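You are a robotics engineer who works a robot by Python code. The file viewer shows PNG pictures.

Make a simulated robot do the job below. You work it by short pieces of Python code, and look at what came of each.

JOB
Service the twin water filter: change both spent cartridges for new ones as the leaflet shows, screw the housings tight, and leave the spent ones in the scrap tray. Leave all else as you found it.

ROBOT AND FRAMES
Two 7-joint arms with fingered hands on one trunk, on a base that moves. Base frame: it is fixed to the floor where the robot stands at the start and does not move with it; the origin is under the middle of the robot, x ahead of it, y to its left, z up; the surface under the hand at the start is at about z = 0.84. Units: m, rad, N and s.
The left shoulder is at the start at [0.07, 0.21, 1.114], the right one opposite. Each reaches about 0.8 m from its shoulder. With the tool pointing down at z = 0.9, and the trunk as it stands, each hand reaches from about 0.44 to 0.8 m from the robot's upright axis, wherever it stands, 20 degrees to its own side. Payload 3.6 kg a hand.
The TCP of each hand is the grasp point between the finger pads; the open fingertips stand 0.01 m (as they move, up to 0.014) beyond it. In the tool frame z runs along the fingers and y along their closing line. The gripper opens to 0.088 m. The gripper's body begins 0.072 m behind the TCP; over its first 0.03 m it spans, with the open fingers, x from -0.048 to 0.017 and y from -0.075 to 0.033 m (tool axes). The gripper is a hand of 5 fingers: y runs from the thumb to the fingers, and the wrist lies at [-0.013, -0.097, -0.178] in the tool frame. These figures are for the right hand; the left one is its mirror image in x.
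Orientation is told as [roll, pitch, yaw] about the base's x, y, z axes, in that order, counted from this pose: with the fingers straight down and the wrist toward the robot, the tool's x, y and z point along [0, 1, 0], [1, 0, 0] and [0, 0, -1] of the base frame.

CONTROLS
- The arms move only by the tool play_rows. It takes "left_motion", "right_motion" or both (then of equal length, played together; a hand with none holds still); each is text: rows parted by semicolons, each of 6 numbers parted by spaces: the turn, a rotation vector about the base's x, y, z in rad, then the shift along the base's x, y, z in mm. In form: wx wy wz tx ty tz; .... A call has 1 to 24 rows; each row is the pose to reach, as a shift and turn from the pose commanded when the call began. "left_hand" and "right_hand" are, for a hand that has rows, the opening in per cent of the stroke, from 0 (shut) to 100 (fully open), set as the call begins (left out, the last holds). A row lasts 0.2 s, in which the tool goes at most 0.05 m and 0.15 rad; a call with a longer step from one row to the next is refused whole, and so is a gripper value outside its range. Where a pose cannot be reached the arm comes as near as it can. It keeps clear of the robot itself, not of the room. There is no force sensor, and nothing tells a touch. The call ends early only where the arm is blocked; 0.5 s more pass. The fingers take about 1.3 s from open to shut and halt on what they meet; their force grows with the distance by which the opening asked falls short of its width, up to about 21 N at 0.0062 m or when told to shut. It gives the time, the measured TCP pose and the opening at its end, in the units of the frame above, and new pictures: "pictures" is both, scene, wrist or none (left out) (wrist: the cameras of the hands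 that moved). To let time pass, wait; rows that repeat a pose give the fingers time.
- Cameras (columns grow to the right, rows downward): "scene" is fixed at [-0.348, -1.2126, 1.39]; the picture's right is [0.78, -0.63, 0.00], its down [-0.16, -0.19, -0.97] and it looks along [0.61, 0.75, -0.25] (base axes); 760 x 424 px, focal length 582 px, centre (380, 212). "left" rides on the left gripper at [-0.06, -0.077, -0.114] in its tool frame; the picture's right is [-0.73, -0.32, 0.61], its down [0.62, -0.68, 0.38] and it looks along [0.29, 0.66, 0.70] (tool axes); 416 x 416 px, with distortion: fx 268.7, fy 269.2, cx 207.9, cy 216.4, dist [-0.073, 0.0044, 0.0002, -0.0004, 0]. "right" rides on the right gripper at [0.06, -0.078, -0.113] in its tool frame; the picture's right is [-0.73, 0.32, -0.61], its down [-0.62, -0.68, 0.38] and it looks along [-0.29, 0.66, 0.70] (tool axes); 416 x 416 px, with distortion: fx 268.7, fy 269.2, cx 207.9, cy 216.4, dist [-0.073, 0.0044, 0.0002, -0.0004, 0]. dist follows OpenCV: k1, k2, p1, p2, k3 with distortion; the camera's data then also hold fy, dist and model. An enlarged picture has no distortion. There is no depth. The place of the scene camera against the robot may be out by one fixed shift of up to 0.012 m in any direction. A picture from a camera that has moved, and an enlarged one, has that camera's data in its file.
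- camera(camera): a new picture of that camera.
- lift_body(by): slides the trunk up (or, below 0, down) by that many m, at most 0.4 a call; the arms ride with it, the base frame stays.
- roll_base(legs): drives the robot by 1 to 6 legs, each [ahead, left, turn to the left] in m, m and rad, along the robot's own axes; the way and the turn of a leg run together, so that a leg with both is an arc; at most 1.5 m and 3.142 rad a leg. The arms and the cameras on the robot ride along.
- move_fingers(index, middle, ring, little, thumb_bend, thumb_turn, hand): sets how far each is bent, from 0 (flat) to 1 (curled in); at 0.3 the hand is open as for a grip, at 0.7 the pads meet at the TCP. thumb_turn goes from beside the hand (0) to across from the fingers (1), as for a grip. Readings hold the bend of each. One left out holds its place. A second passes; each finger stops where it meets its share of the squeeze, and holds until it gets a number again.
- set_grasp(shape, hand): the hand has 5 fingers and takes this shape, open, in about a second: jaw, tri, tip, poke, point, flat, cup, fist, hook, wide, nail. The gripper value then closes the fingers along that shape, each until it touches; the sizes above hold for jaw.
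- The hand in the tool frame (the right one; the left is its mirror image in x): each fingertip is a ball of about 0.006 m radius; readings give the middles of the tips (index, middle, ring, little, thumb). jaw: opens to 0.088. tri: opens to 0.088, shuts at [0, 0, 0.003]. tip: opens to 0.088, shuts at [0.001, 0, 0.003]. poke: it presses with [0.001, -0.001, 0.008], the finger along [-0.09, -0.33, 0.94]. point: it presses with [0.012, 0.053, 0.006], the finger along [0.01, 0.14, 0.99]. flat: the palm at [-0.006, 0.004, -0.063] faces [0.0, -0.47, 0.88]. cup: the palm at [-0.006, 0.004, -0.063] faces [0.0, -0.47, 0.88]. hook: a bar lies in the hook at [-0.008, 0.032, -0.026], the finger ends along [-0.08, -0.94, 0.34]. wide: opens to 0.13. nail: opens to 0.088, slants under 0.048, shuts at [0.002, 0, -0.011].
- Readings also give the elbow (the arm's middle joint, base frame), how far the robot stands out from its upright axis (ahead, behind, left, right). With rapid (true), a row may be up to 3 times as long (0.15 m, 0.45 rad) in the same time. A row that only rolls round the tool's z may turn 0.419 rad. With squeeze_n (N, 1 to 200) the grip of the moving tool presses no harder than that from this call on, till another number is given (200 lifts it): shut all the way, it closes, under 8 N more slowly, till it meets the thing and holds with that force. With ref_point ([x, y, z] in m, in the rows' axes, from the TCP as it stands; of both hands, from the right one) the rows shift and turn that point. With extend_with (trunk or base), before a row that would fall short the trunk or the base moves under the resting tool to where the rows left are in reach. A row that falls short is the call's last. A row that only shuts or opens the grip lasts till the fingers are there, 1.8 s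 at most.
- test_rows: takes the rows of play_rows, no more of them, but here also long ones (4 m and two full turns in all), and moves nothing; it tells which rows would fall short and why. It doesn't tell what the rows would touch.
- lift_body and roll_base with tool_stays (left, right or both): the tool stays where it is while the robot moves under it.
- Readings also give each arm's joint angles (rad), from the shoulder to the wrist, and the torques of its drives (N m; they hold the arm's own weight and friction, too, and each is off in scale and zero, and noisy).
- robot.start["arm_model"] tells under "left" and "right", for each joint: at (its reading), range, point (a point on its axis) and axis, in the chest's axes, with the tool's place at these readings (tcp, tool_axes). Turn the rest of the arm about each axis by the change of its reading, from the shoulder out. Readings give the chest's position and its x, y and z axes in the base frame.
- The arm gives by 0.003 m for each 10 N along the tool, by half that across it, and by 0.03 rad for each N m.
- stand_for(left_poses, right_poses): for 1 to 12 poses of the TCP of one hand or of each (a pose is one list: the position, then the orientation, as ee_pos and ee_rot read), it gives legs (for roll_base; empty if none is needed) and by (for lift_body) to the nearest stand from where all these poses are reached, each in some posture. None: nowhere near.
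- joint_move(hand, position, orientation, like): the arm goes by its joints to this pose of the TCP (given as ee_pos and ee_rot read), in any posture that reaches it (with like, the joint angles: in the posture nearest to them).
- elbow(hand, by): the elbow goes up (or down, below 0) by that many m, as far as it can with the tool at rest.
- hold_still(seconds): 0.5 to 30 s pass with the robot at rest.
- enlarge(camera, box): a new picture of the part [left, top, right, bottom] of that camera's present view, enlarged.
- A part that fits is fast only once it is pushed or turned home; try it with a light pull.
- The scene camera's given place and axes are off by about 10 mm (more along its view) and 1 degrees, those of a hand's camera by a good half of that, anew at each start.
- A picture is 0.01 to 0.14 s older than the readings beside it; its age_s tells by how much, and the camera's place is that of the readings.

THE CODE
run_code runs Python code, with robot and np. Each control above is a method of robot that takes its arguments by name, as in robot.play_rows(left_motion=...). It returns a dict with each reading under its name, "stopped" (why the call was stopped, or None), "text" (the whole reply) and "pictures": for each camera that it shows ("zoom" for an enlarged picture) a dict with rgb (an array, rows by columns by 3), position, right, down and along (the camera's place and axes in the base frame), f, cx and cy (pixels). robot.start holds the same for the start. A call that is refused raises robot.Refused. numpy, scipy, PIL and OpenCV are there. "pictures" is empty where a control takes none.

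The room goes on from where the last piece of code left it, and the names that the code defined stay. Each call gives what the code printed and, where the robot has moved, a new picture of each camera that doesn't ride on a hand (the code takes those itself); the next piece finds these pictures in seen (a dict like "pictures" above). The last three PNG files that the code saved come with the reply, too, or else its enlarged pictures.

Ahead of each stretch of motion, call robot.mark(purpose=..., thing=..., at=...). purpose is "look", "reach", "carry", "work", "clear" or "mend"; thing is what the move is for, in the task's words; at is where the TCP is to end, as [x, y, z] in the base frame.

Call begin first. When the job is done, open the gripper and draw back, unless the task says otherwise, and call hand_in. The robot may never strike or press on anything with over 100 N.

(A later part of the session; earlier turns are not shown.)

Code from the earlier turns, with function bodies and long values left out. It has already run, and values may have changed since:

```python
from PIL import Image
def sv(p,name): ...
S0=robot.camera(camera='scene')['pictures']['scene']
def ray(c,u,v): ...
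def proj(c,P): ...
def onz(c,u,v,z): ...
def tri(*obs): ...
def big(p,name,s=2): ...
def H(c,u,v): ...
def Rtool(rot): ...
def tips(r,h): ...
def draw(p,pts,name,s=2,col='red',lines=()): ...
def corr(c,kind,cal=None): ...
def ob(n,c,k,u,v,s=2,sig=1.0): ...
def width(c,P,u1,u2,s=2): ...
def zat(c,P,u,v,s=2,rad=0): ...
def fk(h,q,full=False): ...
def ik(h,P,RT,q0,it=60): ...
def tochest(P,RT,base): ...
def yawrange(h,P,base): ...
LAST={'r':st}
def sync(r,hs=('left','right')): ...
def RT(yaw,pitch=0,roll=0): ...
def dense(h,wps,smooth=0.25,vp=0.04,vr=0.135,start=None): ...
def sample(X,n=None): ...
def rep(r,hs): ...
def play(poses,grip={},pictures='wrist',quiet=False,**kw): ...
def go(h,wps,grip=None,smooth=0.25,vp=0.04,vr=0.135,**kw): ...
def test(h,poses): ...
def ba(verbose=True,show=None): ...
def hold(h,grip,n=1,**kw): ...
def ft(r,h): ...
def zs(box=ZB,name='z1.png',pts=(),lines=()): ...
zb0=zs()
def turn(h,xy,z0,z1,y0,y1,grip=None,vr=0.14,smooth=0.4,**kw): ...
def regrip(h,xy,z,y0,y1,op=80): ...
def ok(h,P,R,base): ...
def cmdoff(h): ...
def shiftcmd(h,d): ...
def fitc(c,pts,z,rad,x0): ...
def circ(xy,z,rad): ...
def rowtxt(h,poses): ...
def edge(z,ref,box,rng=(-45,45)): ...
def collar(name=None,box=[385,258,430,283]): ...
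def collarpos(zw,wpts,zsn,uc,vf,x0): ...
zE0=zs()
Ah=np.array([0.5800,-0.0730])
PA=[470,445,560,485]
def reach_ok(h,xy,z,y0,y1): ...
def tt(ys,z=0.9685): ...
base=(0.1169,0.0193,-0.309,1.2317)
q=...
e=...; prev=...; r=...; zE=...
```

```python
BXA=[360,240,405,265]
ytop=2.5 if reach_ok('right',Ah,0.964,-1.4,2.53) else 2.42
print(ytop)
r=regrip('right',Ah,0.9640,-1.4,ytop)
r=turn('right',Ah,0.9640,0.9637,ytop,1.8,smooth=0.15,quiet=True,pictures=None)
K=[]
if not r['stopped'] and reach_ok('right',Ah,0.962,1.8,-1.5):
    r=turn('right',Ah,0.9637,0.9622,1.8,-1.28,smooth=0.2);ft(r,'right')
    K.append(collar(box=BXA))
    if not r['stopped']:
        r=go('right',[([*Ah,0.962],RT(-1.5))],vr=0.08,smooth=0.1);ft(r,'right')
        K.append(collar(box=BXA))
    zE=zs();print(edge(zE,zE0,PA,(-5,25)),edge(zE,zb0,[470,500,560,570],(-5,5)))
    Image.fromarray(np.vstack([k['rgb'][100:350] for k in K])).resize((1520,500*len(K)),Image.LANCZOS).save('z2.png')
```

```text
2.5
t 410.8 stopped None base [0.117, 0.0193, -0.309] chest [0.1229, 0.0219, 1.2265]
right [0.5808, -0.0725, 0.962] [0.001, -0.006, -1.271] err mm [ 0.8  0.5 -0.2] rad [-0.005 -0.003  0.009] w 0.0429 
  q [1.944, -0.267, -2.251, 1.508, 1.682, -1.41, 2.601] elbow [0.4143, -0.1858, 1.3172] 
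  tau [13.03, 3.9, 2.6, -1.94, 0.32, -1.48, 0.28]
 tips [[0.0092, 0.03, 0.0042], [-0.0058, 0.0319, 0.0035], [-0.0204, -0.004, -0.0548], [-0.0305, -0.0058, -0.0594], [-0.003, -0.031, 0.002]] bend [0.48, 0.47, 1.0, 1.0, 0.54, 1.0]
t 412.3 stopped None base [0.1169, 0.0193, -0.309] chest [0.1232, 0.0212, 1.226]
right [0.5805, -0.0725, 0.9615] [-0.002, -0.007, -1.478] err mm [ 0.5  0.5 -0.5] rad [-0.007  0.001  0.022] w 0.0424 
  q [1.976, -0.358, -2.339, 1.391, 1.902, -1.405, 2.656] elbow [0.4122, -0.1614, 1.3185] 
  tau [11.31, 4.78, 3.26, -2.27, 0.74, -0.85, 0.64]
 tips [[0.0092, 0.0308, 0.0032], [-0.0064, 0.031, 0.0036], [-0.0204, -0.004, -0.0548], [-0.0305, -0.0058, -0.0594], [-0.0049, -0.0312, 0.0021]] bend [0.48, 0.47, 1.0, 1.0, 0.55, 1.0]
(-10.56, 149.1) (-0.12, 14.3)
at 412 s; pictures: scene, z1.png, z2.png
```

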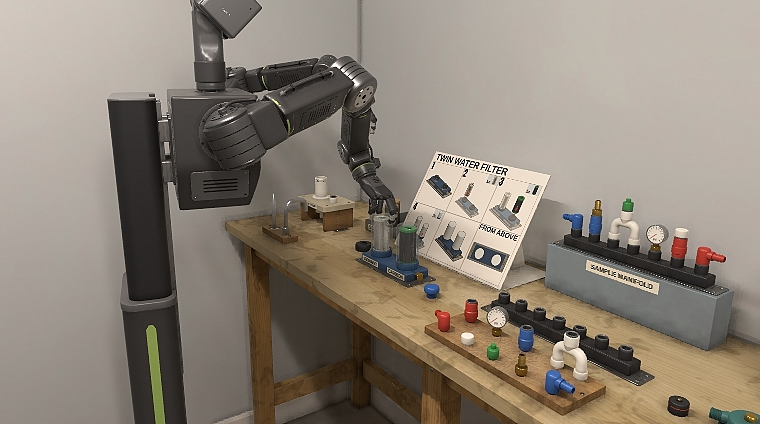

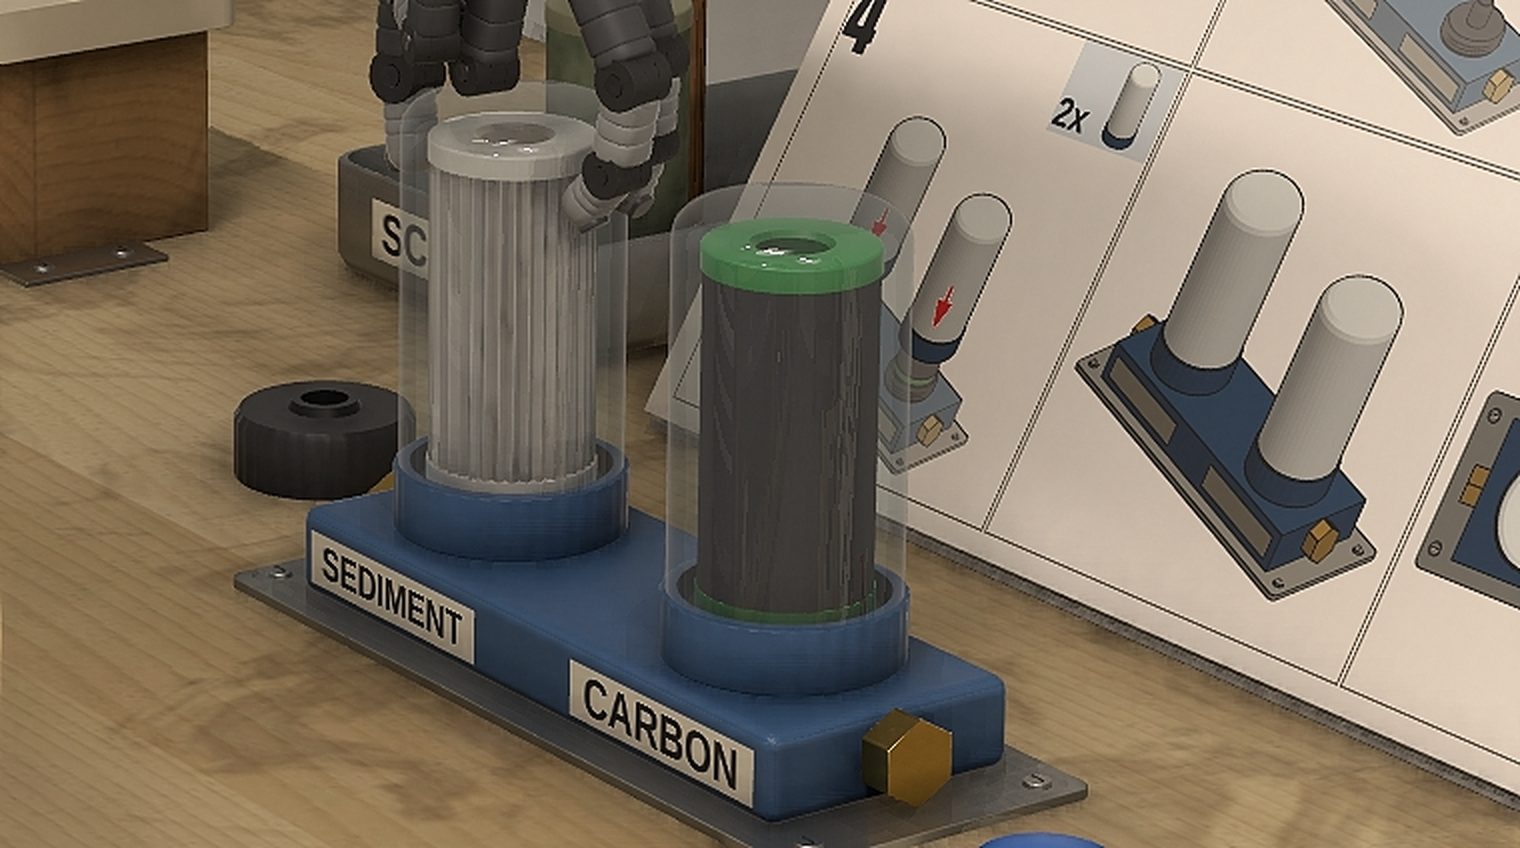

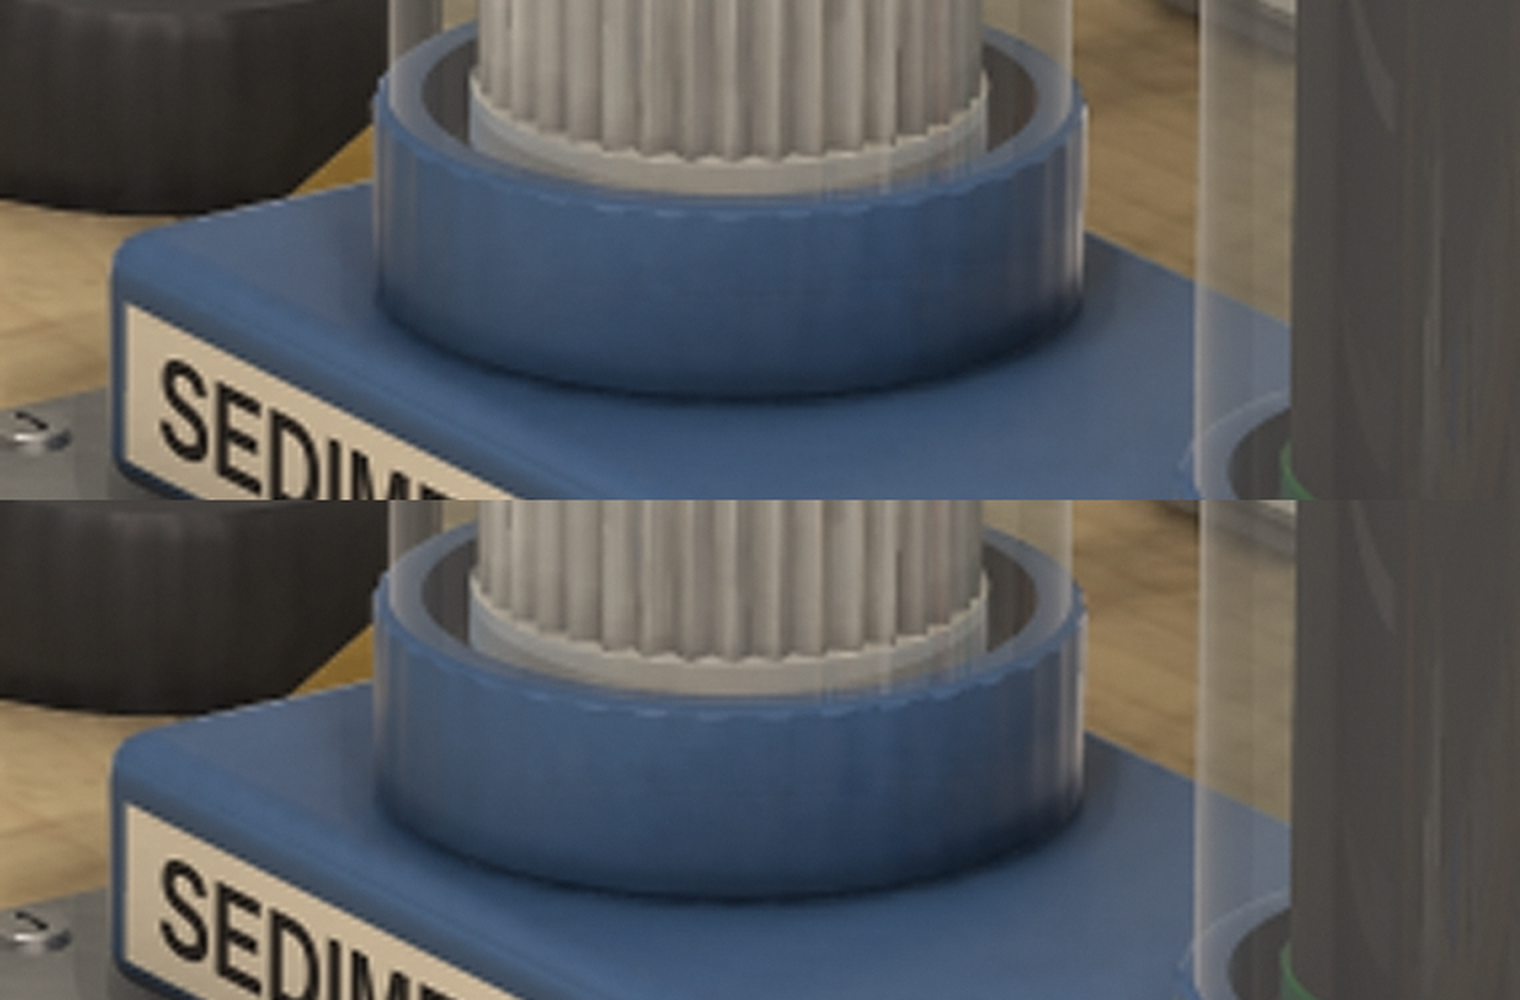

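```python
t=robot.test_rows(right_motion=rowtxt('right',[(np.array([*Ah,0.962]),RT(y)) for y in (-1.53,-1.56)]))['text'];print(t)
if t.startswith('every'):
    r=play({'right':[(np.array([*Ah,0.962]),RT(y)) for y in (-1.53,-1.56)]});ft(r,'right')
    K.append(collar(box=BXA))
    Image.fromarray(np.vstack([k['rgb'][160:310] for k in K])).resize((1520,300*len(K)),Image.LANCZOS).save('z2.png')
    def ribs(z,row=None):
        g=np.asarray(z['rgb']).astype(float).sum(2);xs=np.arange(260,480)
        ys=(157+50*np.sqrt(1-((xs-365)/178)**2)).astype(int)
        s=np.array([g[y-2:y+4,x].mean() for x,y in zip(xs,ys)]);s=s-np.convolve(s,np.ones(29)/29,'same');s[:15]=0;s[-15:]=0
        th=np.arcsin((xs-365)/178);best=max((abs(np.sum(s*np.exp(-1j*n*th))),n) for n in range(30,50))
        return best[1],round(float(np.angle(np.sum(s*np.exp(-1j*36*th)))/36),3)
    print([ribs(k) for k in K])
```

```text
every row is in reach
right fingertips at the last pose, as now bent (base frame): [[0.589, -0.103, 0.958], [0.574, -0.104, 0.958], [0.559, -0.069, 1.016], [0.549, -0.068, 1.021], [0.575, -0.042, 0.959]]
t 413.2 stopped None base [0.1169, 0.0193, -0.309] chest [0.1229, 0.021, 1.226]
right [0.5804, -0.0729, 0.9598] [0.0, -0.002, -1.53] err mm [ 0.4  0.1 -2.2] rad [-0.002 -0.     0.03 ] w 0.0421 
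  q [1.988, -0.382, -2.37, 1.367, 1.965, -1.393, 2.669] elbow [0.4108, -0.151, 1.3181] 
  tau [11.03, 3.68, 2.58, -2.46, 1.01, -0.68, 0.79]
 tips [[0.008, 0.0297, 0.0032], [-0.0064, 0.031, 0.0036], [-0.0204, -0.004, -0.0548], [-0.0305, -0.0058, -0.0594], [-0.0064, -0.0307, 0.0022]] bend [0.48, 0.47, 1.0, 1.0, 0.56, 1.0]
[(36, 0.001), (36, 0.052), (36, 0.052)]
at 413 s; pictures: scene, z2.png
```

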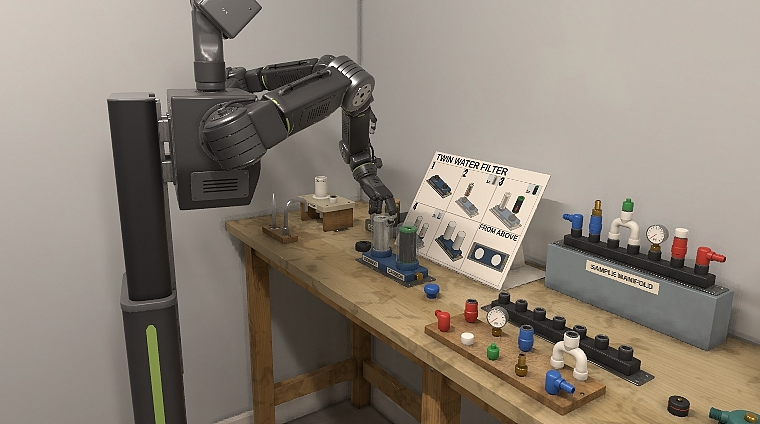

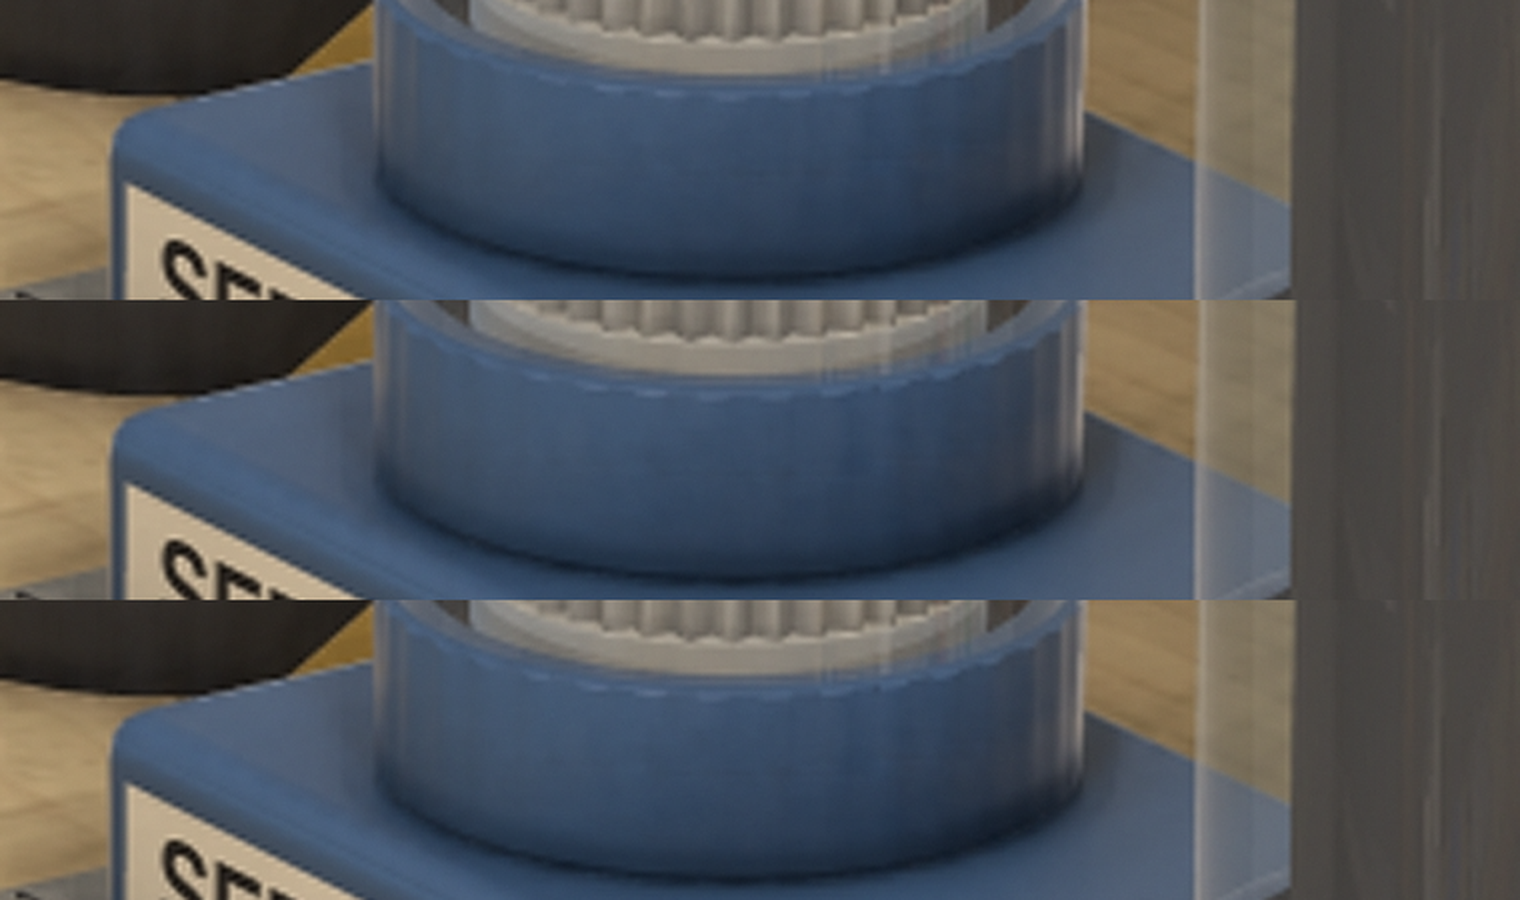

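```python
robot.mark(purpose='clear',thing='sediment housing',at=[0.50,-0.2,1.12])
r=play({'right':[(np.array([*Ah,0.962]),RT(y)) for y in (-1.53,-1.5,-1.45)]},{'right':100},pictures=None,quiet=True)
wps=[([*Ah,1.02],RT(-1.2),0.8),([0.55,-0.12,1.08],RT(-0.7)),([0.50,-0.20,1.12],RT(-0.2))]
ps=sample(dense('right',wps));test('right',ps)
r=play({'right':ps})
K.append(collar(box=BXA));print([ribs(k) for k in K])
zEnd=zs();print('A',edge(zEnd,zb0,[470,500,560,570],(-5,5)),'B',edge(zEnd,zb0,[740,630,840,705],(-5,5)))
Sf=robot.camera(camera='scene')['pictures']['scene']
im=np.vstack([S0['rgb'][140:,220:],Sf['rgb'][140:,220:]]);Image.fromarray(im).resize((im.shape[1]*2,im.shape[0]*2),Image.LANCZOS).save('z2.png')
big(robot.camera(camera='left')['pictures']['left'],'z3.png')
```

```text
every row is in reach
right fingertips at the last pose, as now bent (base frame): [[0.548, -0.202, 1.116], [0.547, -0.216, 1.115], [0.49, -0.219, 1.169], [0.488, -0.228, 1.173], [0.452, -0.191, 1.118]]
t 417.5 stopped None base [0.1169, 0.0193, -0.309] chest [0.1207, 0.019, 1.2243]
right [0.4995, -0.1983, 1.1193] [-0.005, -0.003, -0.199] err mm [-0.5  1.7 -0.7] rad [-0.005 -0.002  0.001] w 0.081 
  q [2.375, 0.672, -2.131, 2.344, 1.316, -1.096, 1.607] elbow [0.2502, -0.4213, 1.3968] 
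  tau [9.77, -1.74, 5.11, -2.3, -0.37, -0.05, 0.01]
[(36, 0.001), (36, 0.052), (36, 0.052), (36, 0.052)]
A (-0.12, 6.3) B (-0.06, 2.5)
at 420 s; pictures: scene, z1.png, z2.png, z3.png
```

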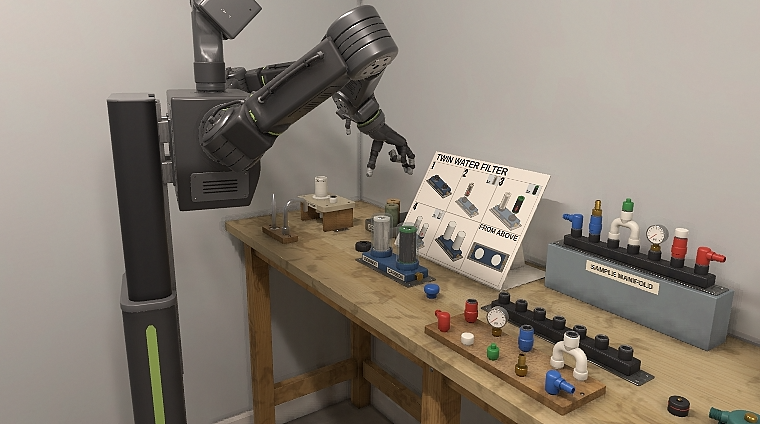

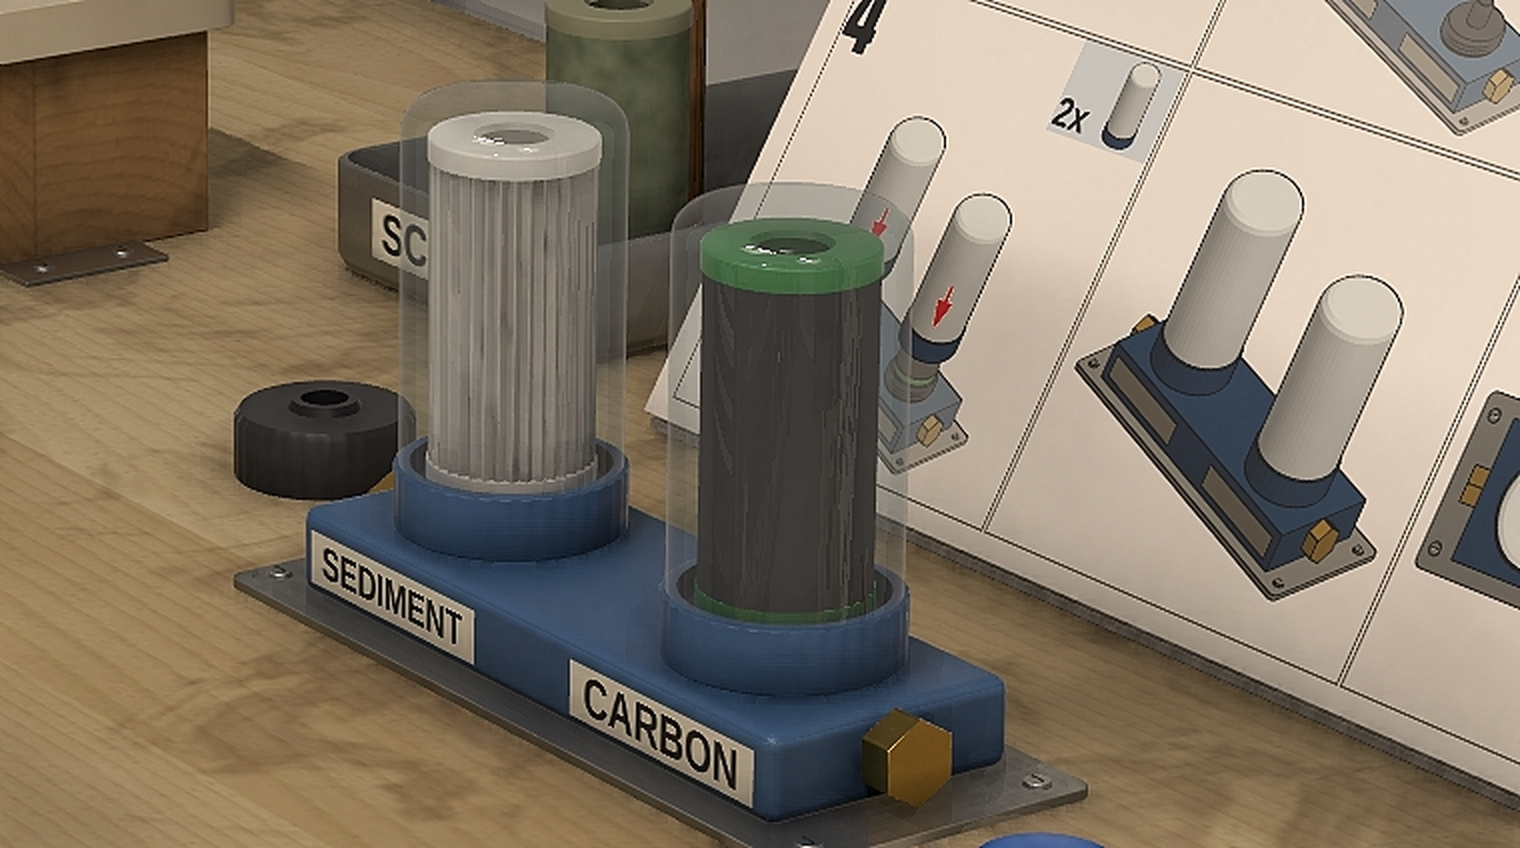

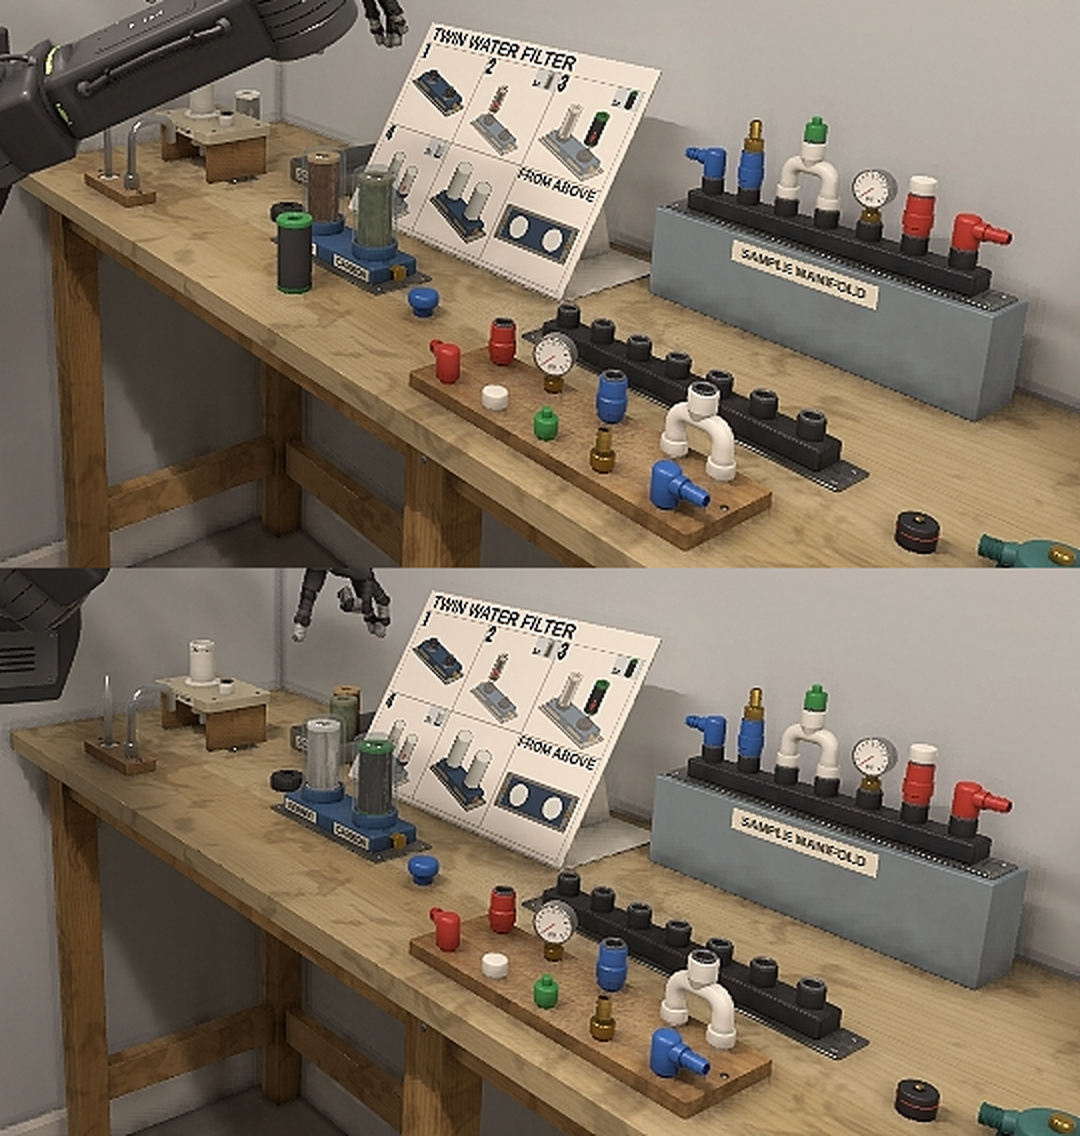

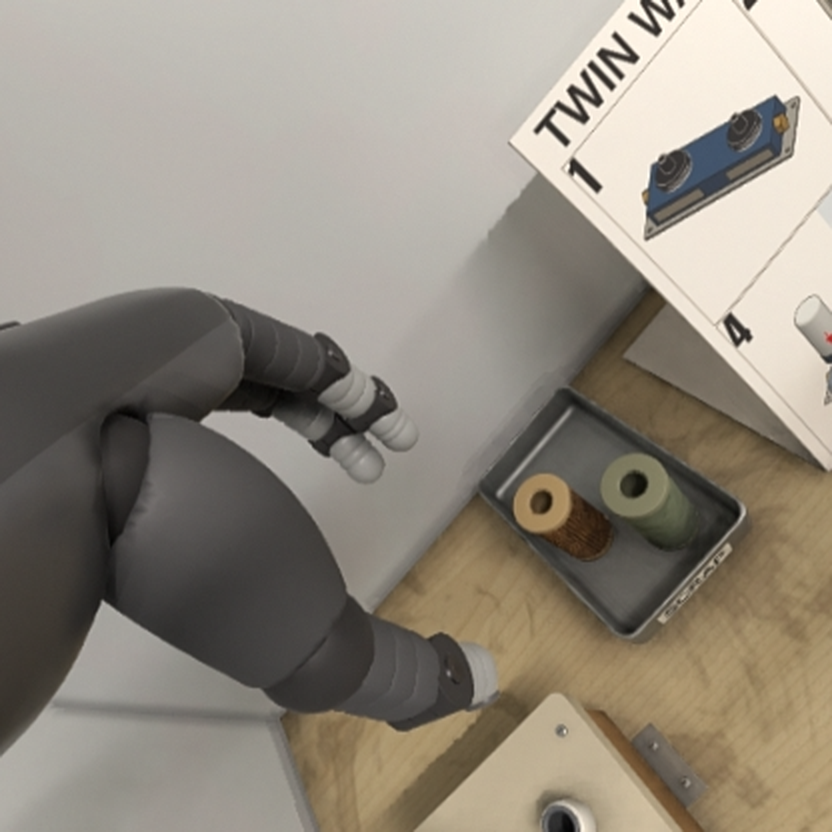

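Request:
hand_in()

```text
Handed in.
```

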